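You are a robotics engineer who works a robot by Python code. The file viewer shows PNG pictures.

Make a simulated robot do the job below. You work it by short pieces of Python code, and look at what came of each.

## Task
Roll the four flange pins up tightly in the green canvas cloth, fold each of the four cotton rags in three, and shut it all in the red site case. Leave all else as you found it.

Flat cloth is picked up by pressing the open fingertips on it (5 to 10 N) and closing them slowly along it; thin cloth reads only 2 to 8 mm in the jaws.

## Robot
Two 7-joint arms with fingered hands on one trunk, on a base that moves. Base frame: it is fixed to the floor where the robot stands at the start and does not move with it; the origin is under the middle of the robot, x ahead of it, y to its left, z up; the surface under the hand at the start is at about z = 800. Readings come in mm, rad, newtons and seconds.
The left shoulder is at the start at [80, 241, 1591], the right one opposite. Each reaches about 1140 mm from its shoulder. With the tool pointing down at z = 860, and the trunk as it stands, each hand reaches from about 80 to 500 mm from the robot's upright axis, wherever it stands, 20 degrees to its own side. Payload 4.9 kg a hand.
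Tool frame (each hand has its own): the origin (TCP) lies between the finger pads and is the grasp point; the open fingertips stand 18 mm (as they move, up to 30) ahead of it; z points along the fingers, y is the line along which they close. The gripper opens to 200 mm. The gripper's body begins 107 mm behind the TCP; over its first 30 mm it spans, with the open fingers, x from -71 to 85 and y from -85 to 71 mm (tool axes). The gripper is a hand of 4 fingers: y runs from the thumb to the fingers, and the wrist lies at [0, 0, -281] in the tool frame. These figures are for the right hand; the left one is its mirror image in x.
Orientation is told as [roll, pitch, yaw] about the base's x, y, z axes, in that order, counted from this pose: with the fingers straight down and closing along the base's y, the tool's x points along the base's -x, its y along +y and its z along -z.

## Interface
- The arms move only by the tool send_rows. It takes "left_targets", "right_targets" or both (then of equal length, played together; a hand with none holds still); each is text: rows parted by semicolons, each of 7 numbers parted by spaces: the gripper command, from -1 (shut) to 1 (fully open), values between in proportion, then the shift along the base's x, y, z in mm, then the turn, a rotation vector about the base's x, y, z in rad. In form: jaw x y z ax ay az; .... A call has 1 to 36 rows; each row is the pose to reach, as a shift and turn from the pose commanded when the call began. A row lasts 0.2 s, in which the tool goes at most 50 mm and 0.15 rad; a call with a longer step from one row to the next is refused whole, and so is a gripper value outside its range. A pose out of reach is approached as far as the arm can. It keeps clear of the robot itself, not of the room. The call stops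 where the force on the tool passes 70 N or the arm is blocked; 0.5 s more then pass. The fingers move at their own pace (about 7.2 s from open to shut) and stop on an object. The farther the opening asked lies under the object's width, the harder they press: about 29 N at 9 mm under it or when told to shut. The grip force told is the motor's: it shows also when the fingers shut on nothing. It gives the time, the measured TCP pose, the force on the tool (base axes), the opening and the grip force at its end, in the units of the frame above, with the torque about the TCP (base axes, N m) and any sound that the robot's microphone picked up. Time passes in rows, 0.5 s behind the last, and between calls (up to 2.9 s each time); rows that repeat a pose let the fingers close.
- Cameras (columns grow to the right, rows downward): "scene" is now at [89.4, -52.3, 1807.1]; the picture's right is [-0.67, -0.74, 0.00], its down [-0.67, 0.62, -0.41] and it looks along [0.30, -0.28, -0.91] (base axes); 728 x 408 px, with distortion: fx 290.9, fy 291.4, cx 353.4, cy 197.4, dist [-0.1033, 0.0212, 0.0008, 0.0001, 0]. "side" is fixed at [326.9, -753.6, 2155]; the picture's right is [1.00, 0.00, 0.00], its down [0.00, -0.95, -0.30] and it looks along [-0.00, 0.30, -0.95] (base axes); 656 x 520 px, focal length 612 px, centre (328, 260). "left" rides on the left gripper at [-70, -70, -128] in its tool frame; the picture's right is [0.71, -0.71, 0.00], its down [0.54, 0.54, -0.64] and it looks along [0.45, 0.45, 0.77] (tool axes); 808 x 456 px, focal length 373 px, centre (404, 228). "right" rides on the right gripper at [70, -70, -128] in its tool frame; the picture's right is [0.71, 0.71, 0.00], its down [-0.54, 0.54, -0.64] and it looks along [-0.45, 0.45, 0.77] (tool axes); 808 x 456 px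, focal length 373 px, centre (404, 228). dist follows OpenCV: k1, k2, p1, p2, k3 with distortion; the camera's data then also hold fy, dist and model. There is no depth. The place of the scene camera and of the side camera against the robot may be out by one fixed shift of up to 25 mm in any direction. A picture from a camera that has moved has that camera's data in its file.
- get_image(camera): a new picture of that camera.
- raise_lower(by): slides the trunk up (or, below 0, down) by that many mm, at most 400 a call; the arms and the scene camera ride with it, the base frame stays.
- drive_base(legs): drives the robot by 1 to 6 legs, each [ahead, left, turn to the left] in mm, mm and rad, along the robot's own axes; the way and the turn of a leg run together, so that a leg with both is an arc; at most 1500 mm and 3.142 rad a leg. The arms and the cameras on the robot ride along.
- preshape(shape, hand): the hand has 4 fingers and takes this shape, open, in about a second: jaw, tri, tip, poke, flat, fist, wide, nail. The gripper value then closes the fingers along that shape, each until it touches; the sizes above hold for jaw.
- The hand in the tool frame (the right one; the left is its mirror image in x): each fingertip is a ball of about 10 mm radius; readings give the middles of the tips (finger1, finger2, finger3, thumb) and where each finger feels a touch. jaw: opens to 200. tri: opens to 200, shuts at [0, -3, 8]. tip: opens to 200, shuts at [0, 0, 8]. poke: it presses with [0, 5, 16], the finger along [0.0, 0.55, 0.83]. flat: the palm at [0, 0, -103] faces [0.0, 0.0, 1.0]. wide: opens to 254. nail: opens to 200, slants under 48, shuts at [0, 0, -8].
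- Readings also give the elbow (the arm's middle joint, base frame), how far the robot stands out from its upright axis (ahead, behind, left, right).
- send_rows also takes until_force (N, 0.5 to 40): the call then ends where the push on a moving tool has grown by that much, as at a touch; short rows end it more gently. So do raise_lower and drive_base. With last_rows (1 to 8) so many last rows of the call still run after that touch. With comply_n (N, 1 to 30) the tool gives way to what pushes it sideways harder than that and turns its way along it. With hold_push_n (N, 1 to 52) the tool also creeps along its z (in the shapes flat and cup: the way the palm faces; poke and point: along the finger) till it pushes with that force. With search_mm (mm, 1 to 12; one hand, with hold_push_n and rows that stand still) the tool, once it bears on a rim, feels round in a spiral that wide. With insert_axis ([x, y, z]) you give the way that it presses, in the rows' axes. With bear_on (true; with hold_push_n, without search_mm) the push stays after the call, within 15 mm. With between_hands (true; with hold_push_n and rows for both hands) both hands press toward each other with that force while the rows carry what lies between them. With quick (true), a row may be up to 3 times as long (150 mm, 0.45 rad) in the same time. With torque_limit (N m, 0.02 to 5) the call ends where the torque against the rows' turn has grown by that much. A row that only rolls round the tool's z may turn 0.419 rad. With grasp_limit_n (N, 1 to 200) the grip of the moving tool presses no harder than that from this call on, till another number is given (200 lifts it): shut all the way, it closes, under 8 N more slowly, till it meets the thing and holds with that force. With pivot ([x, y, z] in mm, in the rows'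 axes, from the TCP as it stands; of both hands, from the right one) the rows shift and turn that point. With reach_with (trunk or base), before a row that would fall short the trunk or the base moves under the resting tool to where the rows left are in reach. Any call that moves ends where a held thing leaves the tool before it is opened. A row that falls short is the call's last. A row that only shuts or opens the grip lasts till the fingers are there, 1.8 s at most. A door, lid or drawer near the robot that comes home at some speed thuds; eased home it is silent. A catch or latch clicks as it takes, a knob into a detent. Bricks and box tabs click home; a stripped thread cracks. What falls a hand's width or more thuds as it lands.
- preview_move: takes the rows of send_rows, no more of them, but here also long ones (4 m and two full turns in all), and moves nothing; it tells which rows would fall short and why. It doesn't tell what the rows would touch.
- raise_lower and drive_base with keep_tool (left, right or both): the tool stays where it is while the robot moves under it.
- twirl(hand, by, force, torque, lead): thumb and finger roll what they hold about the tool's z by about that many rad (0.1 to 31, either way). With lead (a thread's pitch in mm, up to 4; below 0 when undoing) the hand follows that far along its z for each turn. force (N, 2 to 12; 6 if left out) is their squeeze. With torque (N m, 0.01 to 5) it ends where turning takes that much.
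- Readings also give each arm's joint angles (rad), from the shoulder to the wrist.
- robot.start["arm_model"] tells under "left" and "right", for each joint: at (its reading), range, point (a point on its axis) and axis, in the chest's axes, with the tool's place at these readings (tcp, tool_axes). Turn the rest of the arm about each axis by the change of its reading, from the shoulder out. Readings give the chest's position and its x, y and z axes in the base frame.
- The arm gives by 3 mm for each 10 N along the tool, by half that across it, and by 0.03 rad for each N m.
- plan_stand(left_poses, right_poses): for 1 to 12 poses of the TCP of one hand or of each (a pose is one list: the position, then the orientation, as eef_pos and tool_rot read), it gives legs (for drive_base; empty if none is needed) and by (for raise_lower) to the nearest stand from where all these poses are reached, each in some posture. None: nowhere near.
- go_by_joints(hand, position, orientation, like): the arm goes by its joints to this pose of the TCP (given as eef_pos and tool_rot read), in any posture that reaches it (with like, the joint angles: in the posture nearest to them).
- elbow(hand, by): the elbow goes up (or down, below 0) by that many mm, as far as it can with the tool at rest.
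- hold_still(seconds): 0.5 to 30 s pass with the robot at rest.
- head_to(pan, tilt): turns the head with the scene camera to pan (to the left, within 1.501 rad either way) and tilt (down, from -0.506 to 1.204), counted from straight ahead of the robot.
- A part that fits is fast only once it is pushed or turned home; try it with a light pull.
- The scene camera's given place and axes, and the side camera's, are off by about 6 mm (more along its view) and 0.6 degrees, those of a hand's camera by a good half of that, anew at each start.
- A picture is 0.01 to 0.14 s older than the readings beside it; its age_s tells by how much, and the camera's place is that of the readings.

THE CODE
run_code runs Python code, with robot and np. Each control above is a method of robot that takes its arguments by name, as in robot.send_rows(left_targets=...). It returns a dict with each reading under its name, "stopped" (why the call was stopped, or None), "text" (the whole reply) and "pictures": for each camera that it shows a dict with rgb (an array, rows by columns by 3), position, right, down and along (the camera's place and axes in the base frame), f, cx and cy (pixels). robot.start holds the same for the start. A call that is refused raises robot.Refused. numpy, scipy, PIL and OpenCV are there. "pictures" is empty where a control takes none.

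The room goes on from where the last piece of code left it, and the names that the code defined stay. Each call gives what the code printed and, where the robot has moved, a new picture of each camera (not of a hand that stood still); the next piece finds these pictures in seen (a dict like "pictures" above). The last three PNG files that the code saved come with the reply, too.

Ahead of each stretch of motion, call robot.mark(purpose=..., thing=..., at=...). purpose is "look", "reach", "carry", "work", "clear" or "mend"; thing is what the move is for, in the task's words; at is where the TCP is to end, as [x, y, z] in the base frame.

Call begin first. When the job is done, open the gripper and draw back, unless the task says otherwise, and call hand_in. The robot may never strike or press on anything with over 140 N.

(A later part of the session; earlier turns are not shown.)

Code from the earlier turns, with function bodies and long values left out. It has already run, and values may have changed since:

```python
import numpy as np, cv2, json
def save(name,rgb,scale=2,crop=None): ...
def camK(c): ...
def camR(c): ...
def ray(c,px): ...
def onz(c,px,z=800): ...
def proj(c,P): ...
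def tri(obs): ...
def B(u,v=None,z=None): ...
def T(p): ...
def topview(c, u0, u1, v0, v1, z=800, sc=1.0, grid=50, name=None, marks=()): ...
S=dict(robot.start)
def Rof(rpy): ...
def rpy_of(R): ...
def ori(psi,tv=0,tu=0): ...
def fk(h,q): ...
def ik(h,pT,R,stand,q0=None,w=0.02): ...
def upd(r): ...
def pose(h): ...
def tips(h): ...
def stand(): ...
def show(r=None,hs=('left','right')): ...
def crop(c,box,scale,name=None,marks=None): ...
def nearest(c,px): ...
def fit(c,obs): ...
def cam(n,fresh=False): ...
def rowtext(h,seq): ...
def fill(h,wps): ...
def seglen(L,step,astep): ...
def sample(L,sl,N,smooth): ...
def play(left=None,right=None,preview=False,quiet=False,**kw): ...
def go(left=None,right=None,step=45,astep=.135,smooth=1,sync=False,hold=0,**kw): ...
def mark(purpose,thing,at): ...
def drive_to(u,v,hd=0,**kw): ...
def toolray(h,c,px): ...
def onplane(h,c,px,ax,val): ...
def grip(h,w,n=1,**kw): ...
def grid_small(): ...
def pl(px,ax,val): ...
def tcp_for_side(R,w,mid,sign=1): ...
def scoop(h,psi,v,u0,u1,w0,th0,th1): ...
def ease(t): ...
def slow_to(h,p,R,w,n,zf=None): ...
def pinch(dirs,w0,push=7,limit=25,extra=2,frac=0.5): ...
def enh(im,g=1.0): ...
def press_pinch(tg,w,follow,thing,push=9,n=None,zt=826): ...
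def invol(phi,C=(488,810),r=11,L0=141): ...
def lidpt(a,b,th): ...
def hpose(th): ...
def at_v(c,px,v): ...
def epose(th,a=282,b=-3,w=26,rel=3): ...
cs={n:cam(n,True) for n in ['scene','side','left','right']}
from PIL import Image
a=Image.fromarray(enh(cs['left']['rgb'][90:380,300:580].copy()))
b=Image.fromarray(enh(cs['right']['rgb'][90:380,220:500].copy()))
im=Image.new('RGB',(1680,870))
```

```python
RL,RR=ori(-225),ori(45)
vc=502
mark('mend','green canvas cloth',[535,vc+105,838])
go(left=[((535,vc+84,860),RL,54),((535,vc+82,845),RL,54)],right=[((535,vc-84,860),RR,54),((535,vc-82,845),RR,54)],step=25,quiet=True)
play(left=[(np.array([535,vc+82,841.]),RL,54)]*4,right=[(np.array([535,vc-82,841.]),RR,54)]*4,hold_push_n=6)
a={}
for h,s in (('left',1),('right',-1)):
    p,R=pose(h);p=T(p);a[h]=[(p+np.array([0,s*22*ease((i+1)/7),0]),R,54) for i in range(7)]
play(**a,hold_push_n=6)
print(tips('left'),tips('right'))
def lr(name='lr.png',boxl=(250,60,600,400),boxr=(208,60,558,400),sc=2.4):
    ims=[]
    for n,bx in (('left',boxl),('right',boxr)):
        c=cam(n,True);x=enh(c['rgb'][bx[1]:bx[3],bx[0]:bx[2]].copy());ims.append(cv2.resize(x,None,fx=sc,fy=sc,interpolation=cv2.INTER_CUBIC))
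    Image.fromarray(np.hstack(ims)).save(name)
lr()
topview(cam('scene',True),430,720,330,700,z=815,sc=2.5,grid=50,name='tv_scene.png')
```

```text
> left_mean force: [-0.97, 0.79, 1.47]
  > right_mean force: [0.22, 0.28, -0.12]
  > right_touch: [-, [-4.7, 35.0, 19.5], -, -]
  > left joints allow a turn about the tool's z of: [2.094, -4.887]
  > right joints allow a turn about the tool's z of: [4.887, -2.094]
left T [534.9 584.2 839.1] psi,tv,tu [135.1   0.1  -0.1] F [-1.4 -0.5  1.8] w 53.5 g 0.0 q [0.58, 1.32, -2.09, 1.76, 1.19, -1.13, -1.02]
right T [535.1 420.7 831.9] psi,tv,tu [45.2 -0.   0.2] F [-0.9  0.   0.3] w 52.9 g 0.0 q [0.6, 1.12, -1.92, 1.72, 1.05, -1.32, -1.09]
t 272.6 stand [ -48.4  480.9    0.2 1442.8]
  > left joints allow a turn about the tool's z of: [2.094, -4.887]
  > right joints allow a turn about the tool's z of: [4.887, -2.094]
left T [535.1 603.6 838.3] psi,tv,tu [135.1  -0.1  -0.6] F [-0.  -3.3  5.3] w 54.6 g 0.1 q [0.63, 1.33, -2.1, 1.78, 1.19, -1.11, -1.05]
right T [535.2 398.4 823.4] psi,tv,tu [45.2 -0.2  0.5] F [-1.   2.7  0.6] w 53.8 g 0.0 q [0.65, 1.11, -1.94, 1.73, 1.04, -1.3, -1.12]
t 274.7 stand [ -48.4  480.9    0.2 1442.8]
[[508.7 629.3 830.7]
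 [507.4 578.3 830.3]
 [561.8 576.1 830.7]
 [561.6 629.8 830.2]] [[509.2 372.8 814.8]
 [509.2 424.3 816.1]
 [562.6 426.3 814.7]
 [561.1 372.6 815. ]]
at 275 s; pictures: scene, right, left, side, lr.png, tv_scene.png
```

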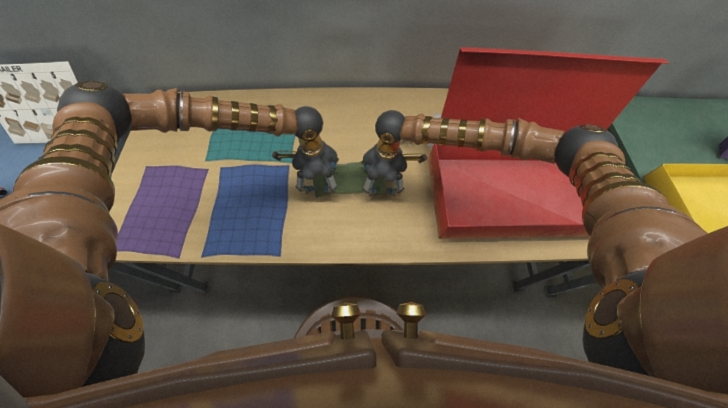

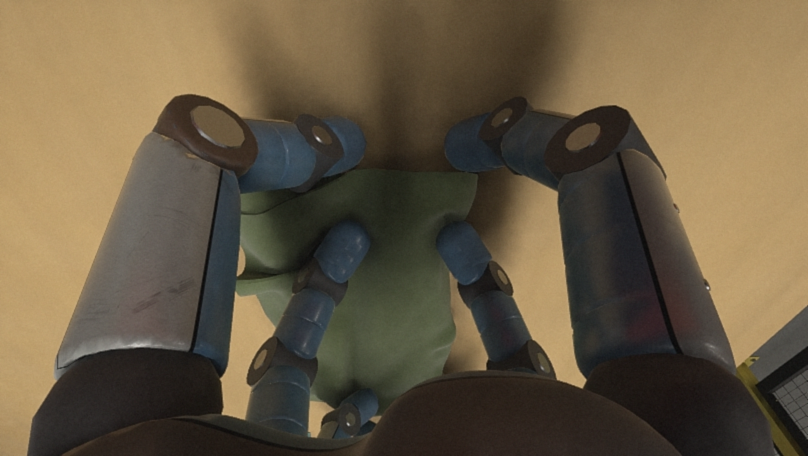

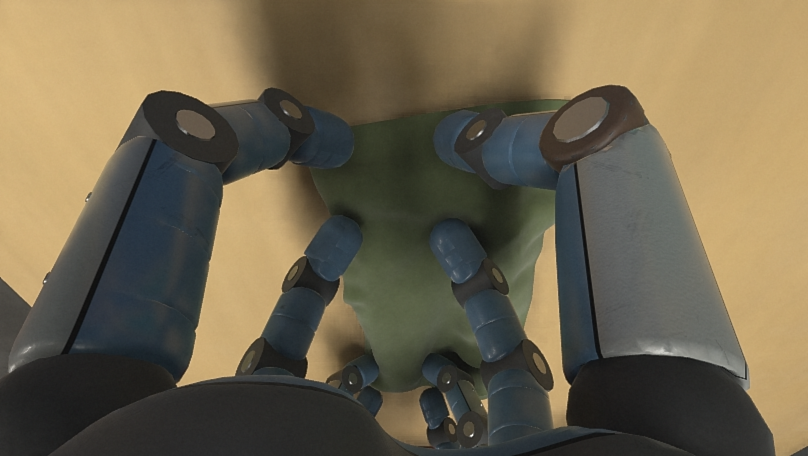

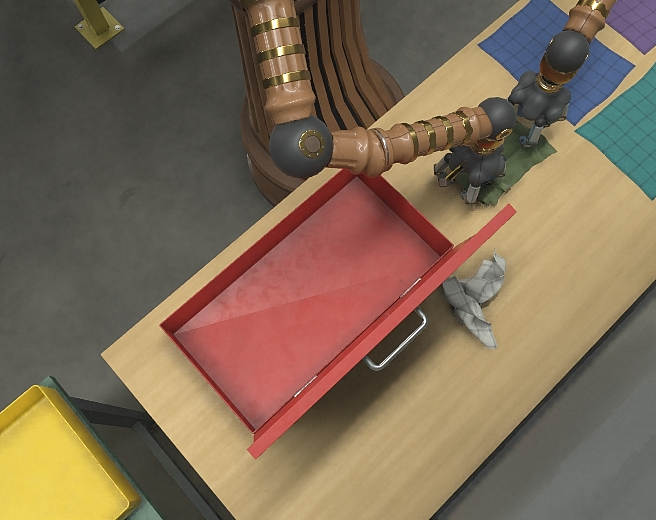

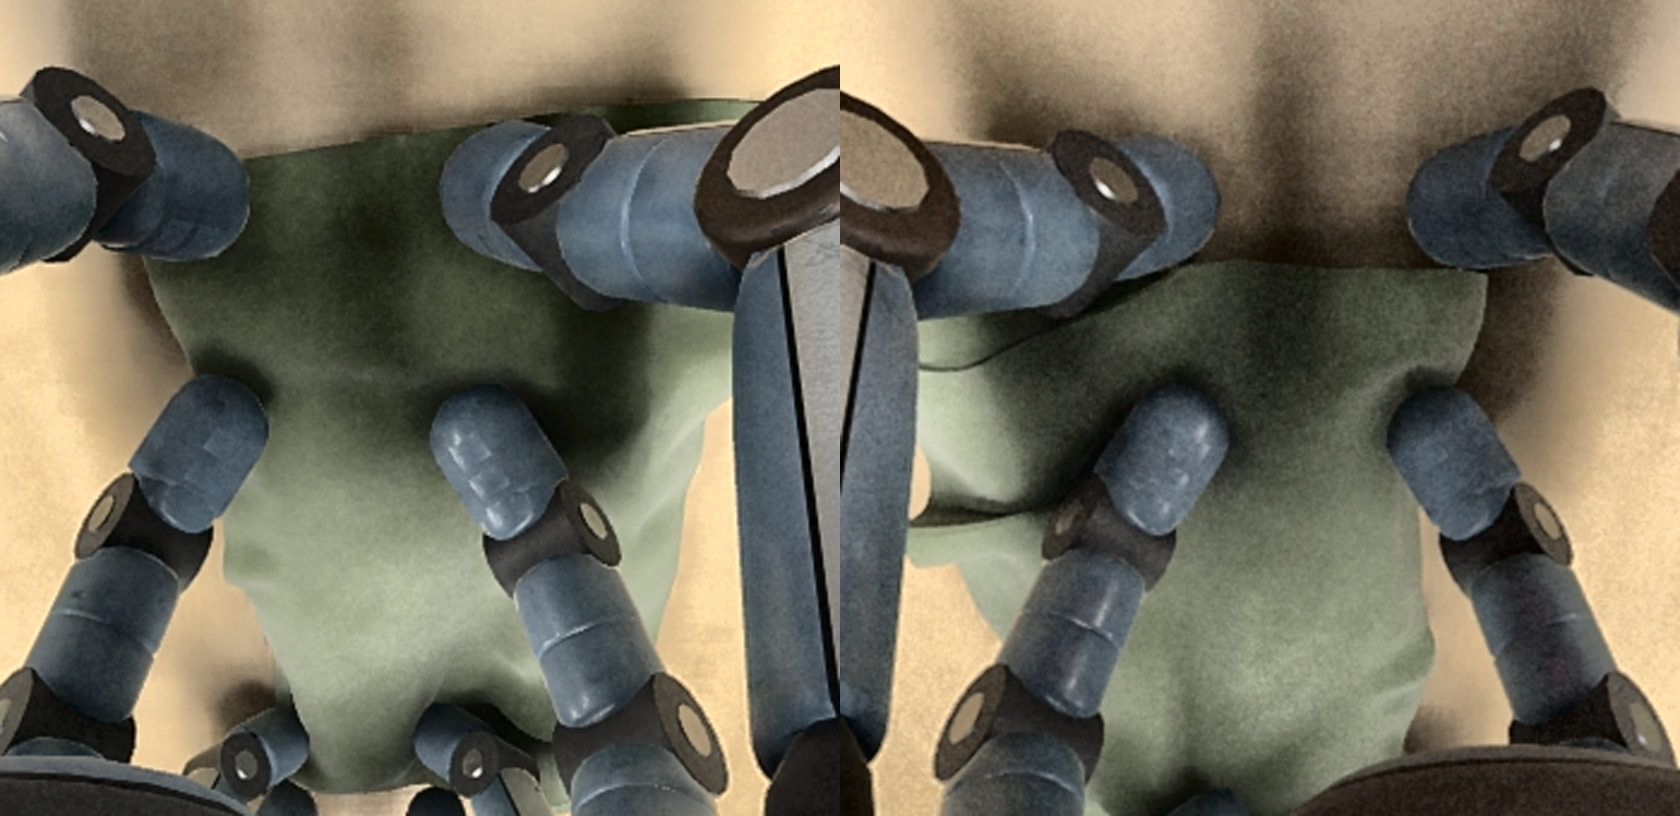

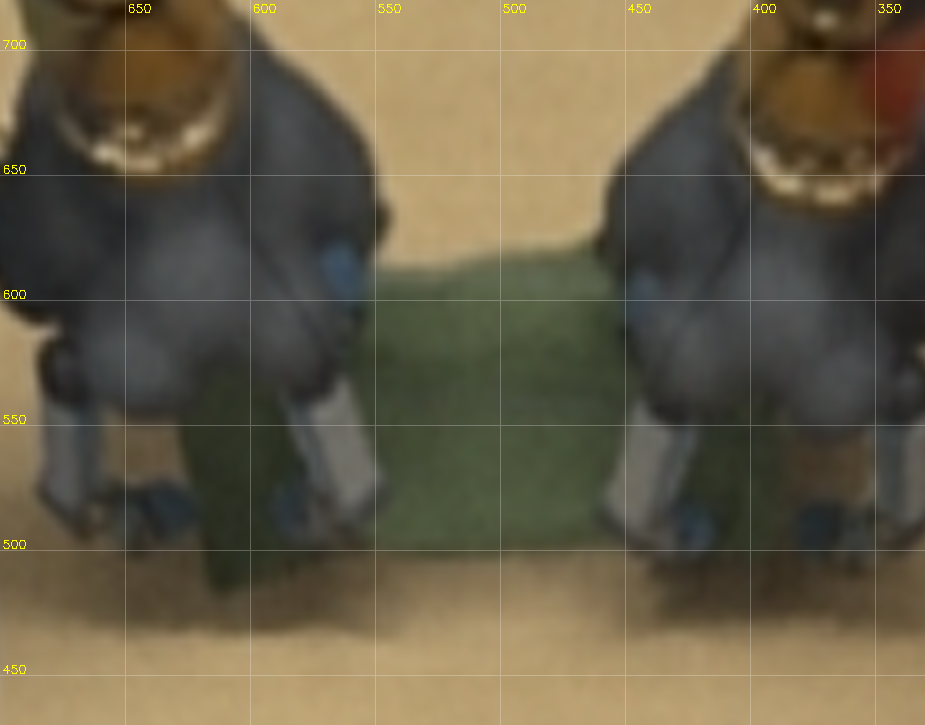

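```python
def green_enh(rgb,lo=2,hi=99.5):
    x=rgb.astype(np.float32);m=(x[...,1]>x[...,0]+3)&(x[...,1]>x[...,2]+6)
    g=cv2.GaussianBlur(x.mean(2),(0,0),1.0);lg=np.log(g+3);a,b=np.percentile(lg[m],[lo,hi])
    y=np.clip((lg-a)/(b-a),0,1)*255;out=rgb.copy();out[m]=np.stack([y,y,y],-1)[m];return out
ims=[]
for n,bx in (('left',(280,80,600,410)),('right',(200,110,520,440))):
    c=cam(n,True);x=green_enh(c['rgb'][bx[1]:bx[3],bx[0]:bx[2]].copy());ims.append(cv2.resize(x,None,fx=2.6,fy=2.6,interpolation=cv2.INTER_CUBIC))
Image.fromarray(np.hstack(ims)).save('lr.png')
topview(cam('left',True),460,660,380,660,z=818,sc=3,grid=20,name='tvl.png')
topview(cam('right',True),460,660,360,640,z=812,sc=3,grid=20,name='tvr.png')
print(S['right_touch'] if 'right_touch' in S else None)
```

```text
[None, [-4.7, 35.0, 19.5], None, None]
at 275 s; pictures: lr.png, tvl.png, tvr.png
```

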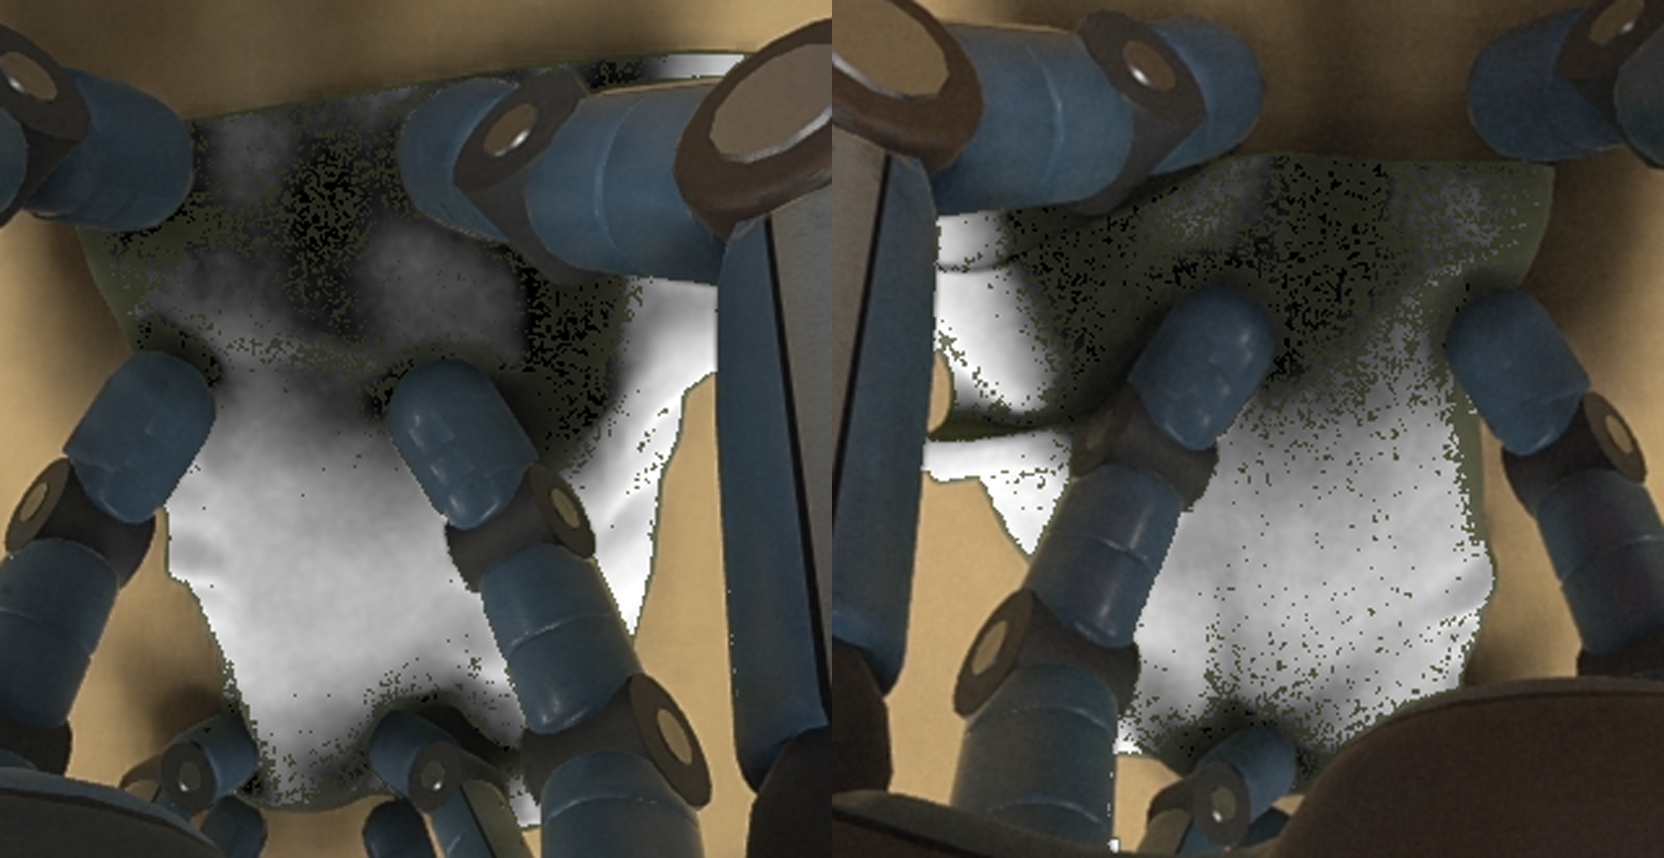

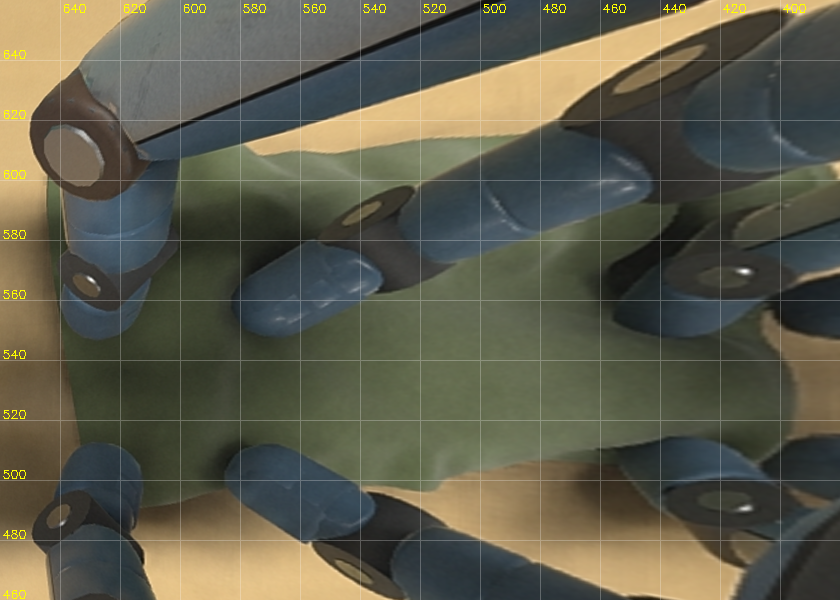

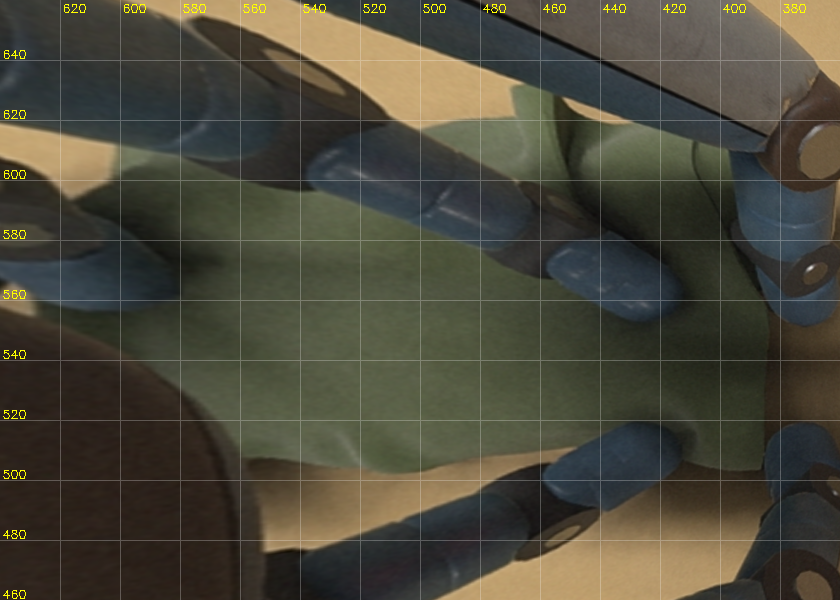

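```python
def gam(rgb,g=0.6,k=2.2):
    x=(rgb.astype(np.float32)/255);x=cv2.GaussianBlur(x,(0,0),0.7)
    return (np.clip(x*k,0,1)**g*255).astype(np.uint8)
def flat_enh(rgb,s=14,k=3.0):
    x=cv2.GaussianBlur(rgb.astype(np.float32),(0,0),1.0);m=((x[...,1]>x[...,0]-1)&(x[...,1]>x[...,2]+3)).astype(np.float32)
    m=cv2.morphologyEx(m,cv2.MORPH_CLOSE,np.ones((3,3)))
    lg=np.log(x.mean(2)+3);bg=cv2.GaussianBlur(lg*m,(0,0),s)/(cv2.GaussianBlur(m,(0,0),s)+1e-4)
    y=np.clip(128+(lg-bg)*k*128,0,255);out=rgb.copy();out[m>0]=np.stack([y*.85,y,y*.8],-1)[m>0];return out
ims=[]
for n,bx in (('left',(280,80,600,410)),('right',(200,110,520,440))):
    c=cam(n,True);x=flat_enh(c['rgb'][bx[1]:bx[3],bx[0]:bx[2]].copy());ims.append(cv2.resize(x,None,fx=2.6,fy=2.6,interpolation=cv2.INTER_CUBIC))
Image.fromarray(np.hstack(ims)).save('lr.png')
acc=np.mean([cam('side',True)['rgb'].astype(np.float32) for i in range(4)],0).astype(np.uint8)
a=cv2.resize(gam(acc[110:220,450:580],1,1.8),None,fx=7,fy=7,interpolation=cv2.INTER_CUBIC)
acc=np.mean([cam('scene',True)['rgb'].astype(np.float32) for i in range(4)],0).astype(np.uint8)
b=cv2.resize(gam(acc[140:210,295:405],1,1.6),None,fx=8,fy=8,interpolation=cv2.INTER_CUBIC)
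Image.fromarray(a).save('a.png');Image.fromarray(b).save('b.png')
```

```text
at 275 s; pictures: lr.png, a.png, b.png
```

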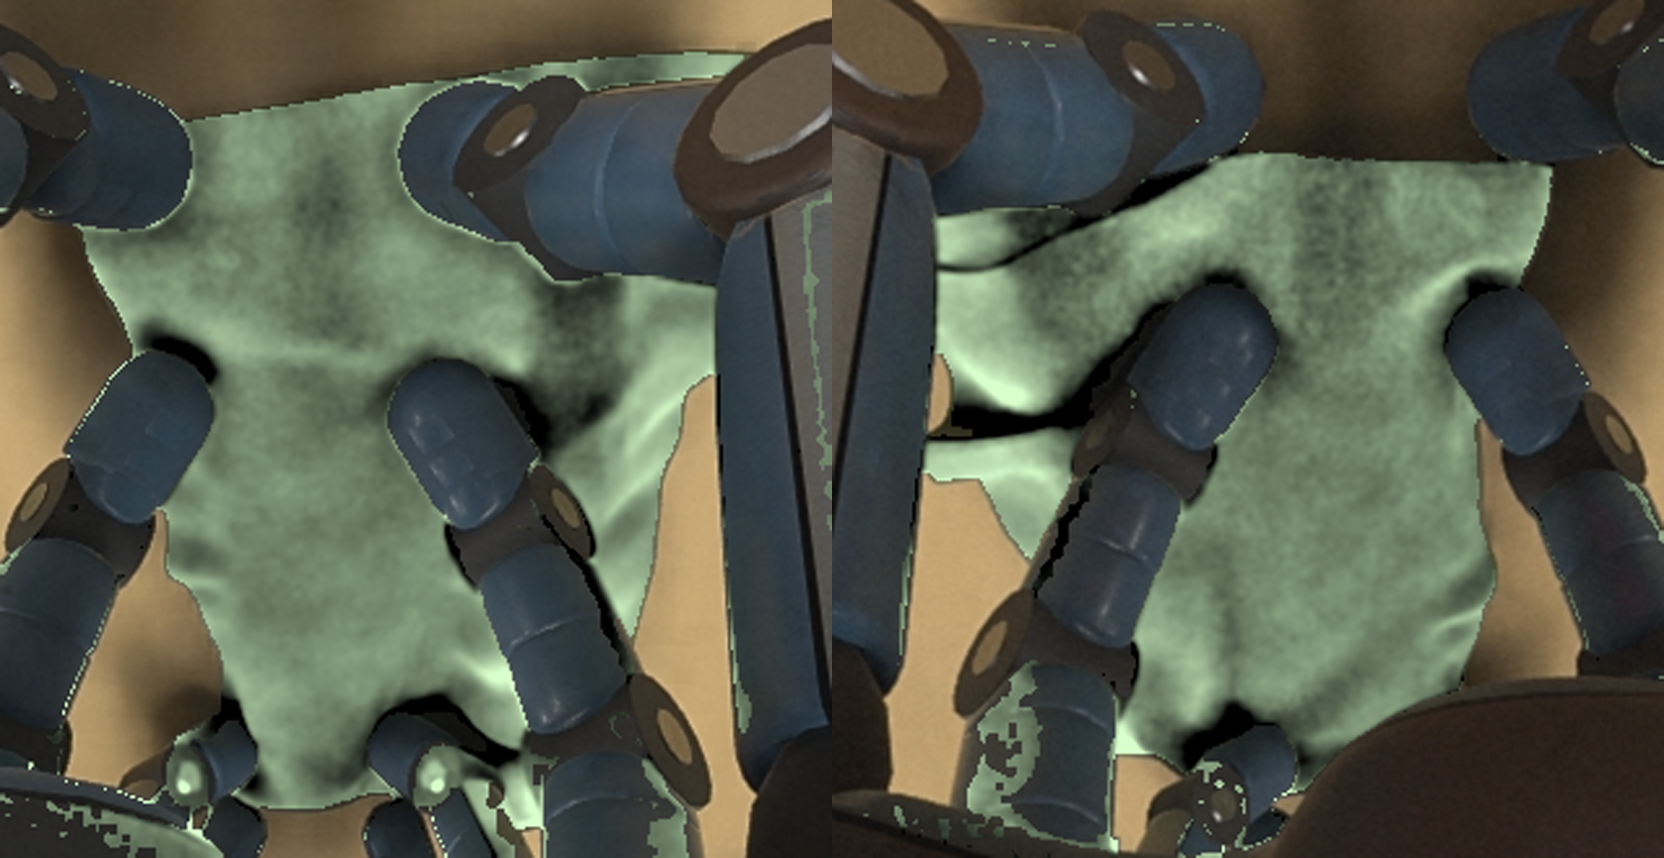

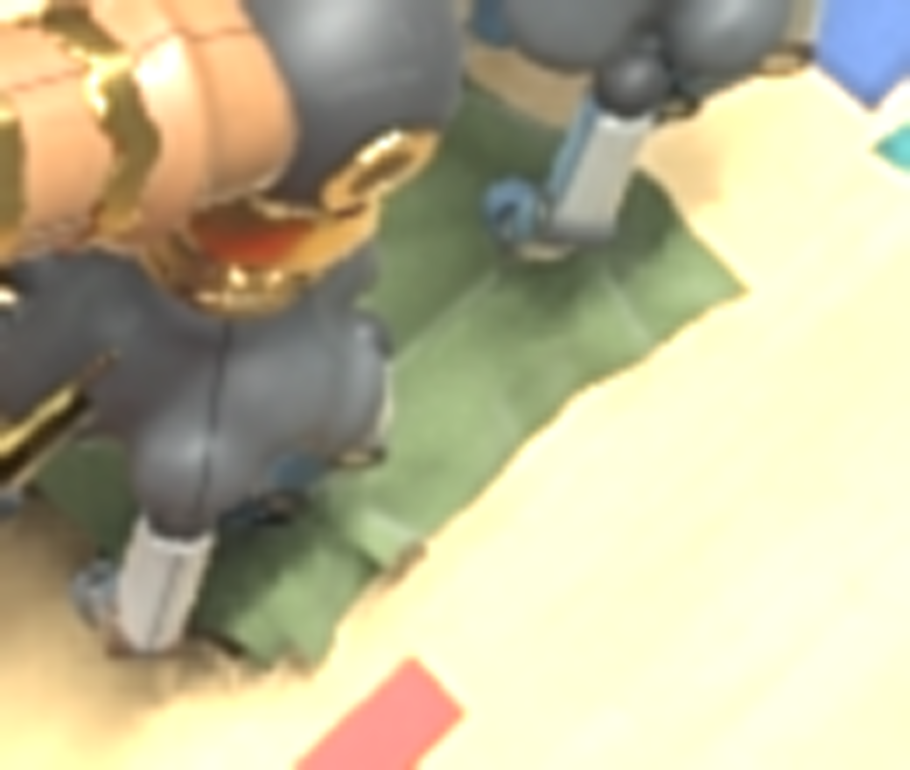

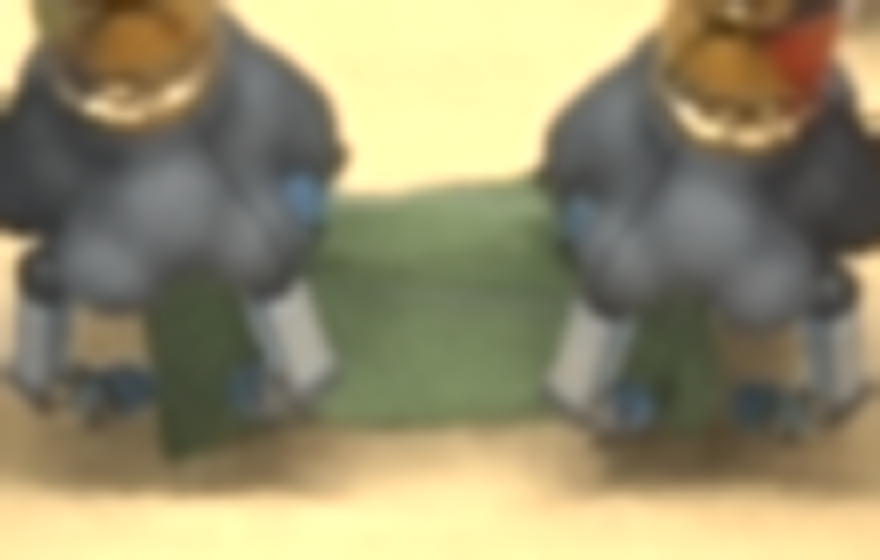

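```python
for k in range(3):
    a={}
    for h,s in (('left',1),('right',-1)):
        p,R=pose(h);p=T(p);a[h]=[(p+np.array([0,s*10*(i+1)/4,0]),RL if h=='left' else RR,54) for i in range(4)]
    r=play(**a,hold_push_n=4,quiet=True)
    for h in ('left','right'):
        print(h,T(S[h+'_eef_pos']).round(1),T(S[h+'_force']).round(1),tips(h)[1:3].tolist(),r.get(h+'_touch'))
lr()
```

```text
left [533.7 613.8 838.5] [-1.7 -3.   4.5] [[508.69801373144065, 587.2066737853872, 830.9022151985282], [558.2671103202653, 590.0871437902284, 831.0682149545283]] None
right [535.6 388.2 821.4] [-0.3  1.9 -1. ] [[510.2007089214538, 415.0999750677928, 813.2284325956899], [560.269204852908, 413.14957319154325, 813.8700303536928]] None
left [534.3 623.9 839.2] [-1.4 -3.8  3.2] [[508.39054979801296, 598.9841215021816, 831.2270317922245], [560.7013963152801, 593.9990402986488, 830.7750339591547]] None
right [535.2 380.5 820.9] [-1.6  4.9  5. ] [[509.27330998847896, 406.3300722281749, 812.6098749409744], [561.382703525161, 409.4480188073062, 811.8227825900517]] None
left [534.6 636.4 836.5] [-1.6  0.   0.8] [[508.81453555957694, 611.4851377332471, 828.5015201754087], [560.0745080376231, 617.4296341550126, 828.8732510479083]] None
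right [536.1 368.8 819.3] [0.3 0.7 0.8] [[510.4660960044329, 395.12062006230923, 810.8976050101978], [563.0748478661903, 391.93100405049375, 812.2225869894027]] [[34.4, -0.1, 20.5], None, None, [-4.8, -38.9, 19.3]]
at 280 s; pictures: scene, right, left, side, lr.png
```

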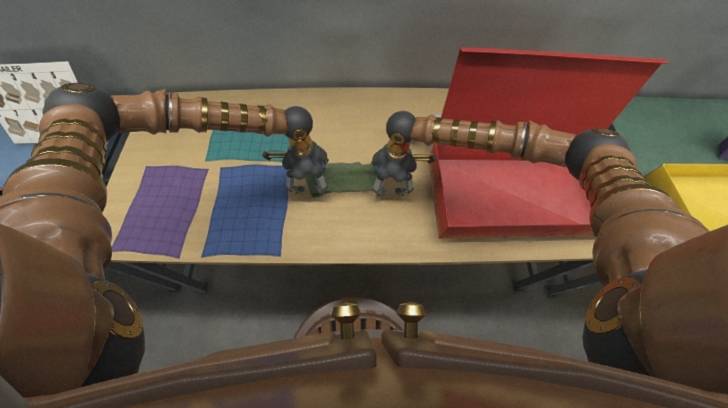

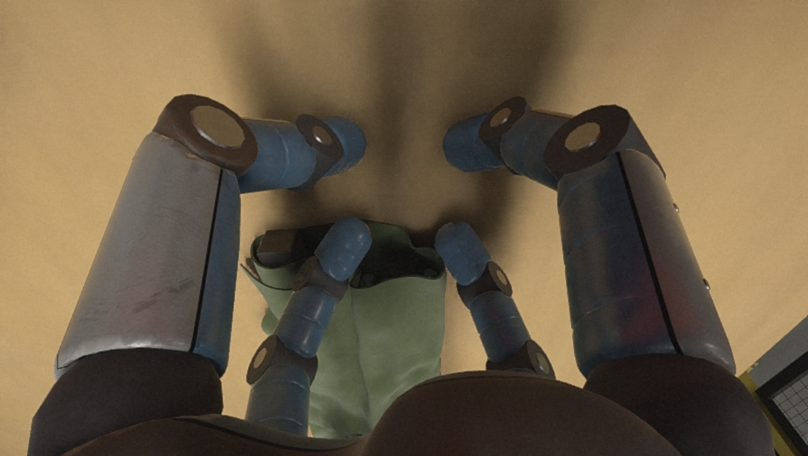

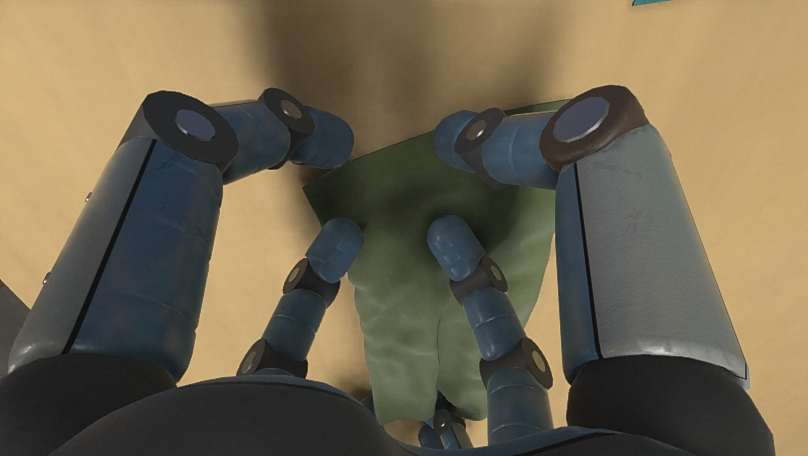

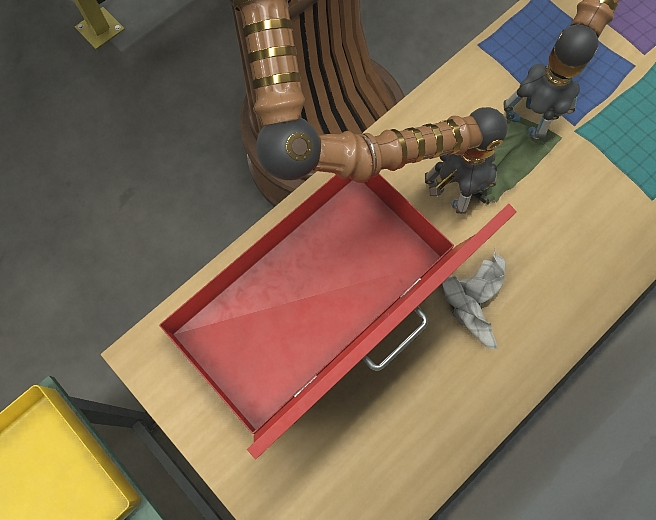

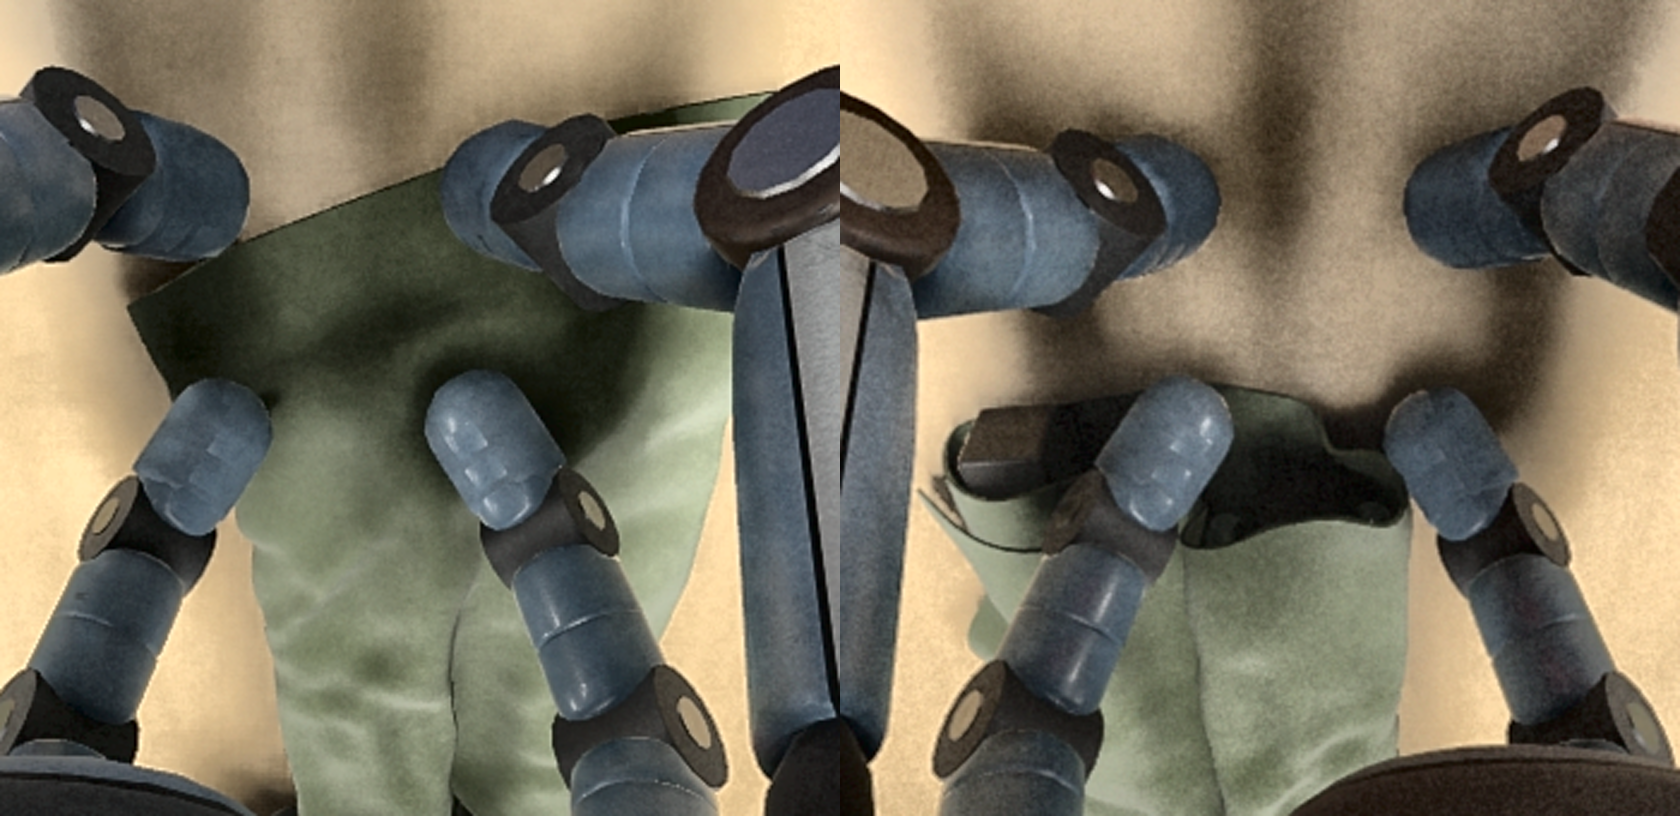

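```python
c=cam('right',True)
acc=np.mean([cam('right',True)['rgb'].astype(np.float32) for i in range(4)],0).astype(np.uint8)
Image.fromarray(cv2.resize(gam(acc[200:330,230:470],0.55,2.5),None,fx=6,fy=6,interpolation=cv2.INTER_CUBIC)).save('a.png')
topview(c,460,660,360,600,z=810,sc=3.5,grid=20,name='tvr.png')
topview(cam('scene',True),430,720,330,730,z=812,sc=2.5,grid=50,name='tv_scene.png')
print(T(c['position']))
```

```text
[536.  270.3 948.2]
at 280 s; pictures: a.png, tvr.png, tv_scene.png
```

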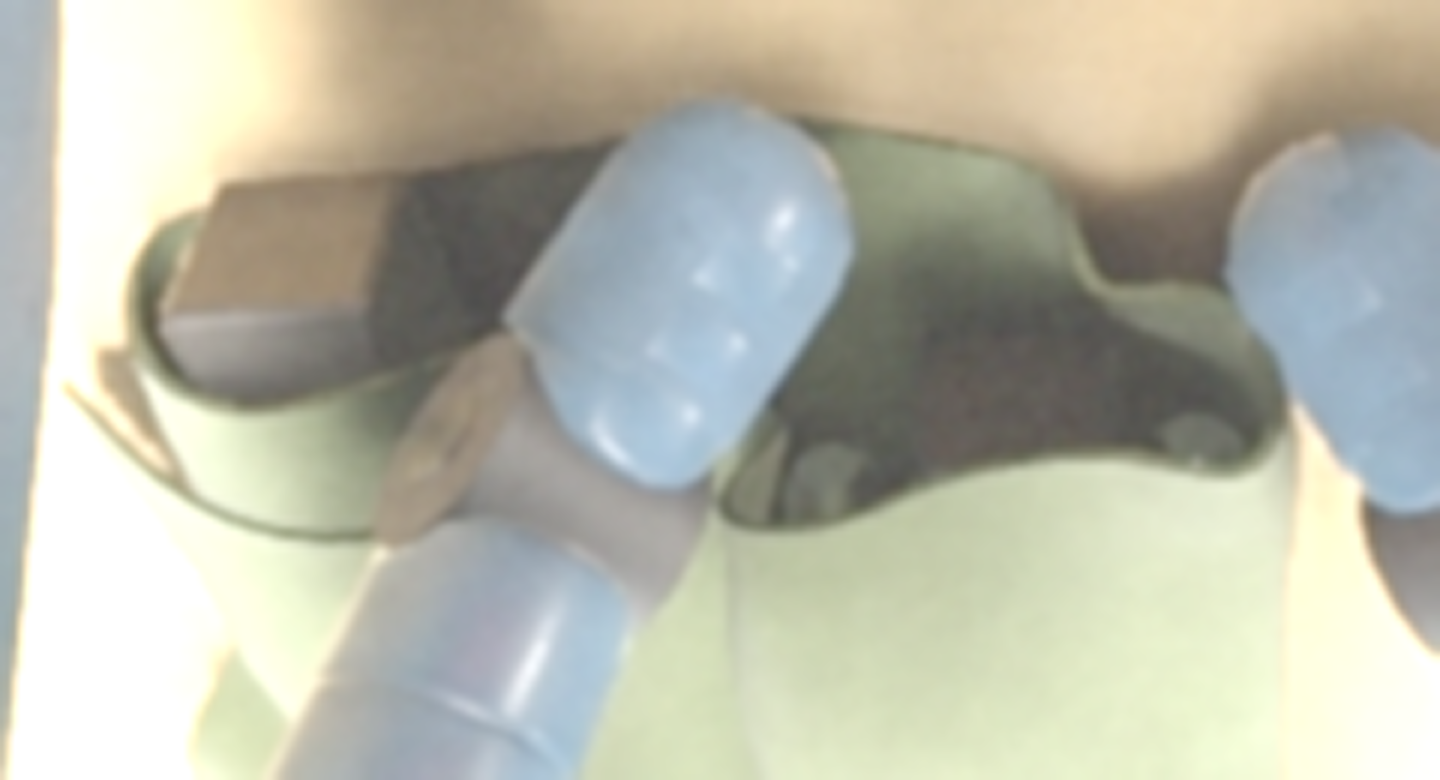

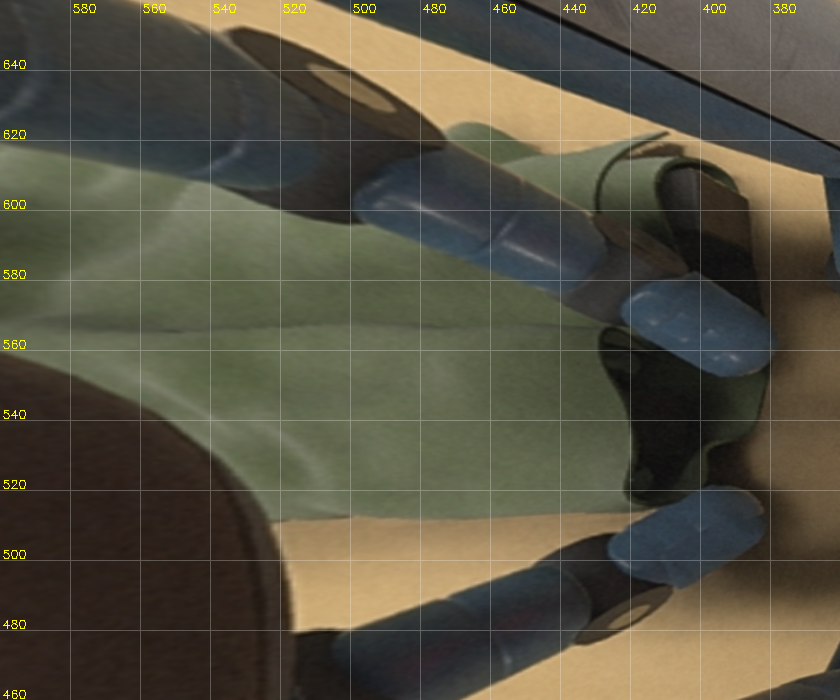

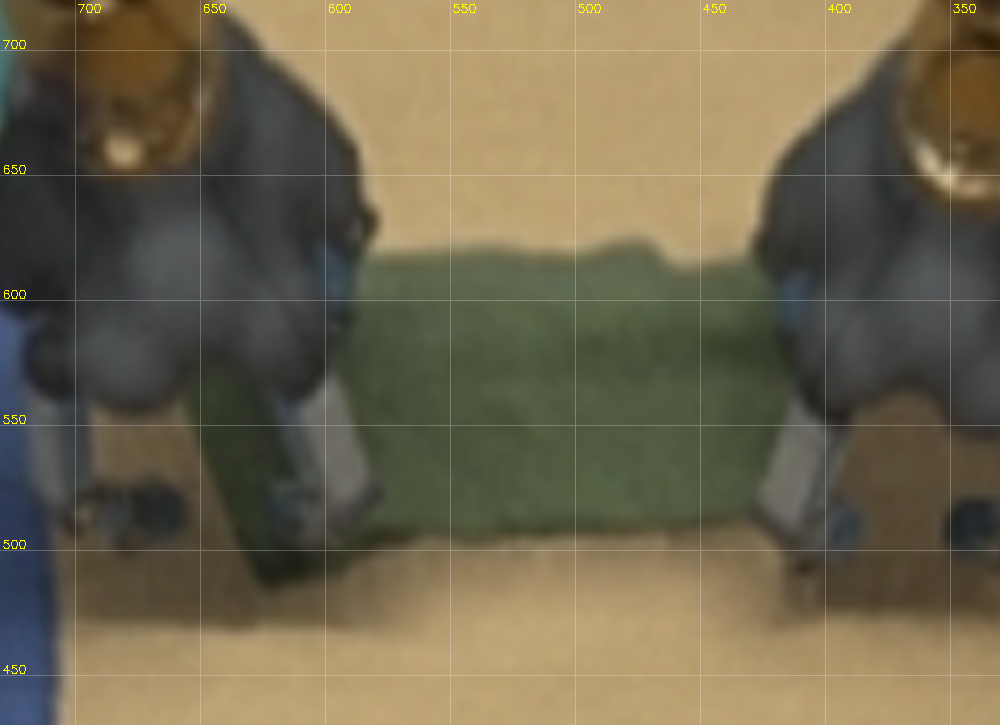

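```python
mark('mend','green canvas cloth',[600,650,900])
pl=T(pose('left')[0]);pr=T(pose('right')[0])
go(left=[((pl[0],pl[1],865),RL,54),((590,665,905),RL,44)],right=[((pr[0],pr[1]-2,860),RR,54),((590,385,905),RR,44)],step=30)
topview(cam('scene',True),430,720,330,730,z=805,sc=2.5,grid=50,name='tv_scene.png')
topview(cam('left',True),460,700,500,740,z=803,sc=3.5,grid=20,name='tvl.png')
topview(cam('right',True),460,700,330,570,z=803,sc=3.5,grid=20,name='tvr.png')
```

```text
> left joints allow a turn about the tool's z of: [1.745, -4.887]
  > right joints allow a turn about the tool's z of: [4.887, -1.92]
left T [590.3 665.1 905.9] psi,tv,tu [135.1   0.    0.2] F [-2.1 -0.8  1. ] w 44.7 g 0.0 q [0.71, 1.44, -2.03, 1.76, 1.34, -1.15, -1.23]
right T [589.2 384.7 904.7] psi,tv,tu [44.9  0.3 -0.3] F [-0.1 -0.2 -0.7] w 43.5 g 0.2 q [0.63, 1.22, -1.81, 1.71, 1.18, -1.4, -1.19]
t 281.3 stand [ -48.4  480.9    0.2 1442. ]
at 281 s; pictures: scene, right, left, side, tv_scene.png, tvl.png, tvr.png
```

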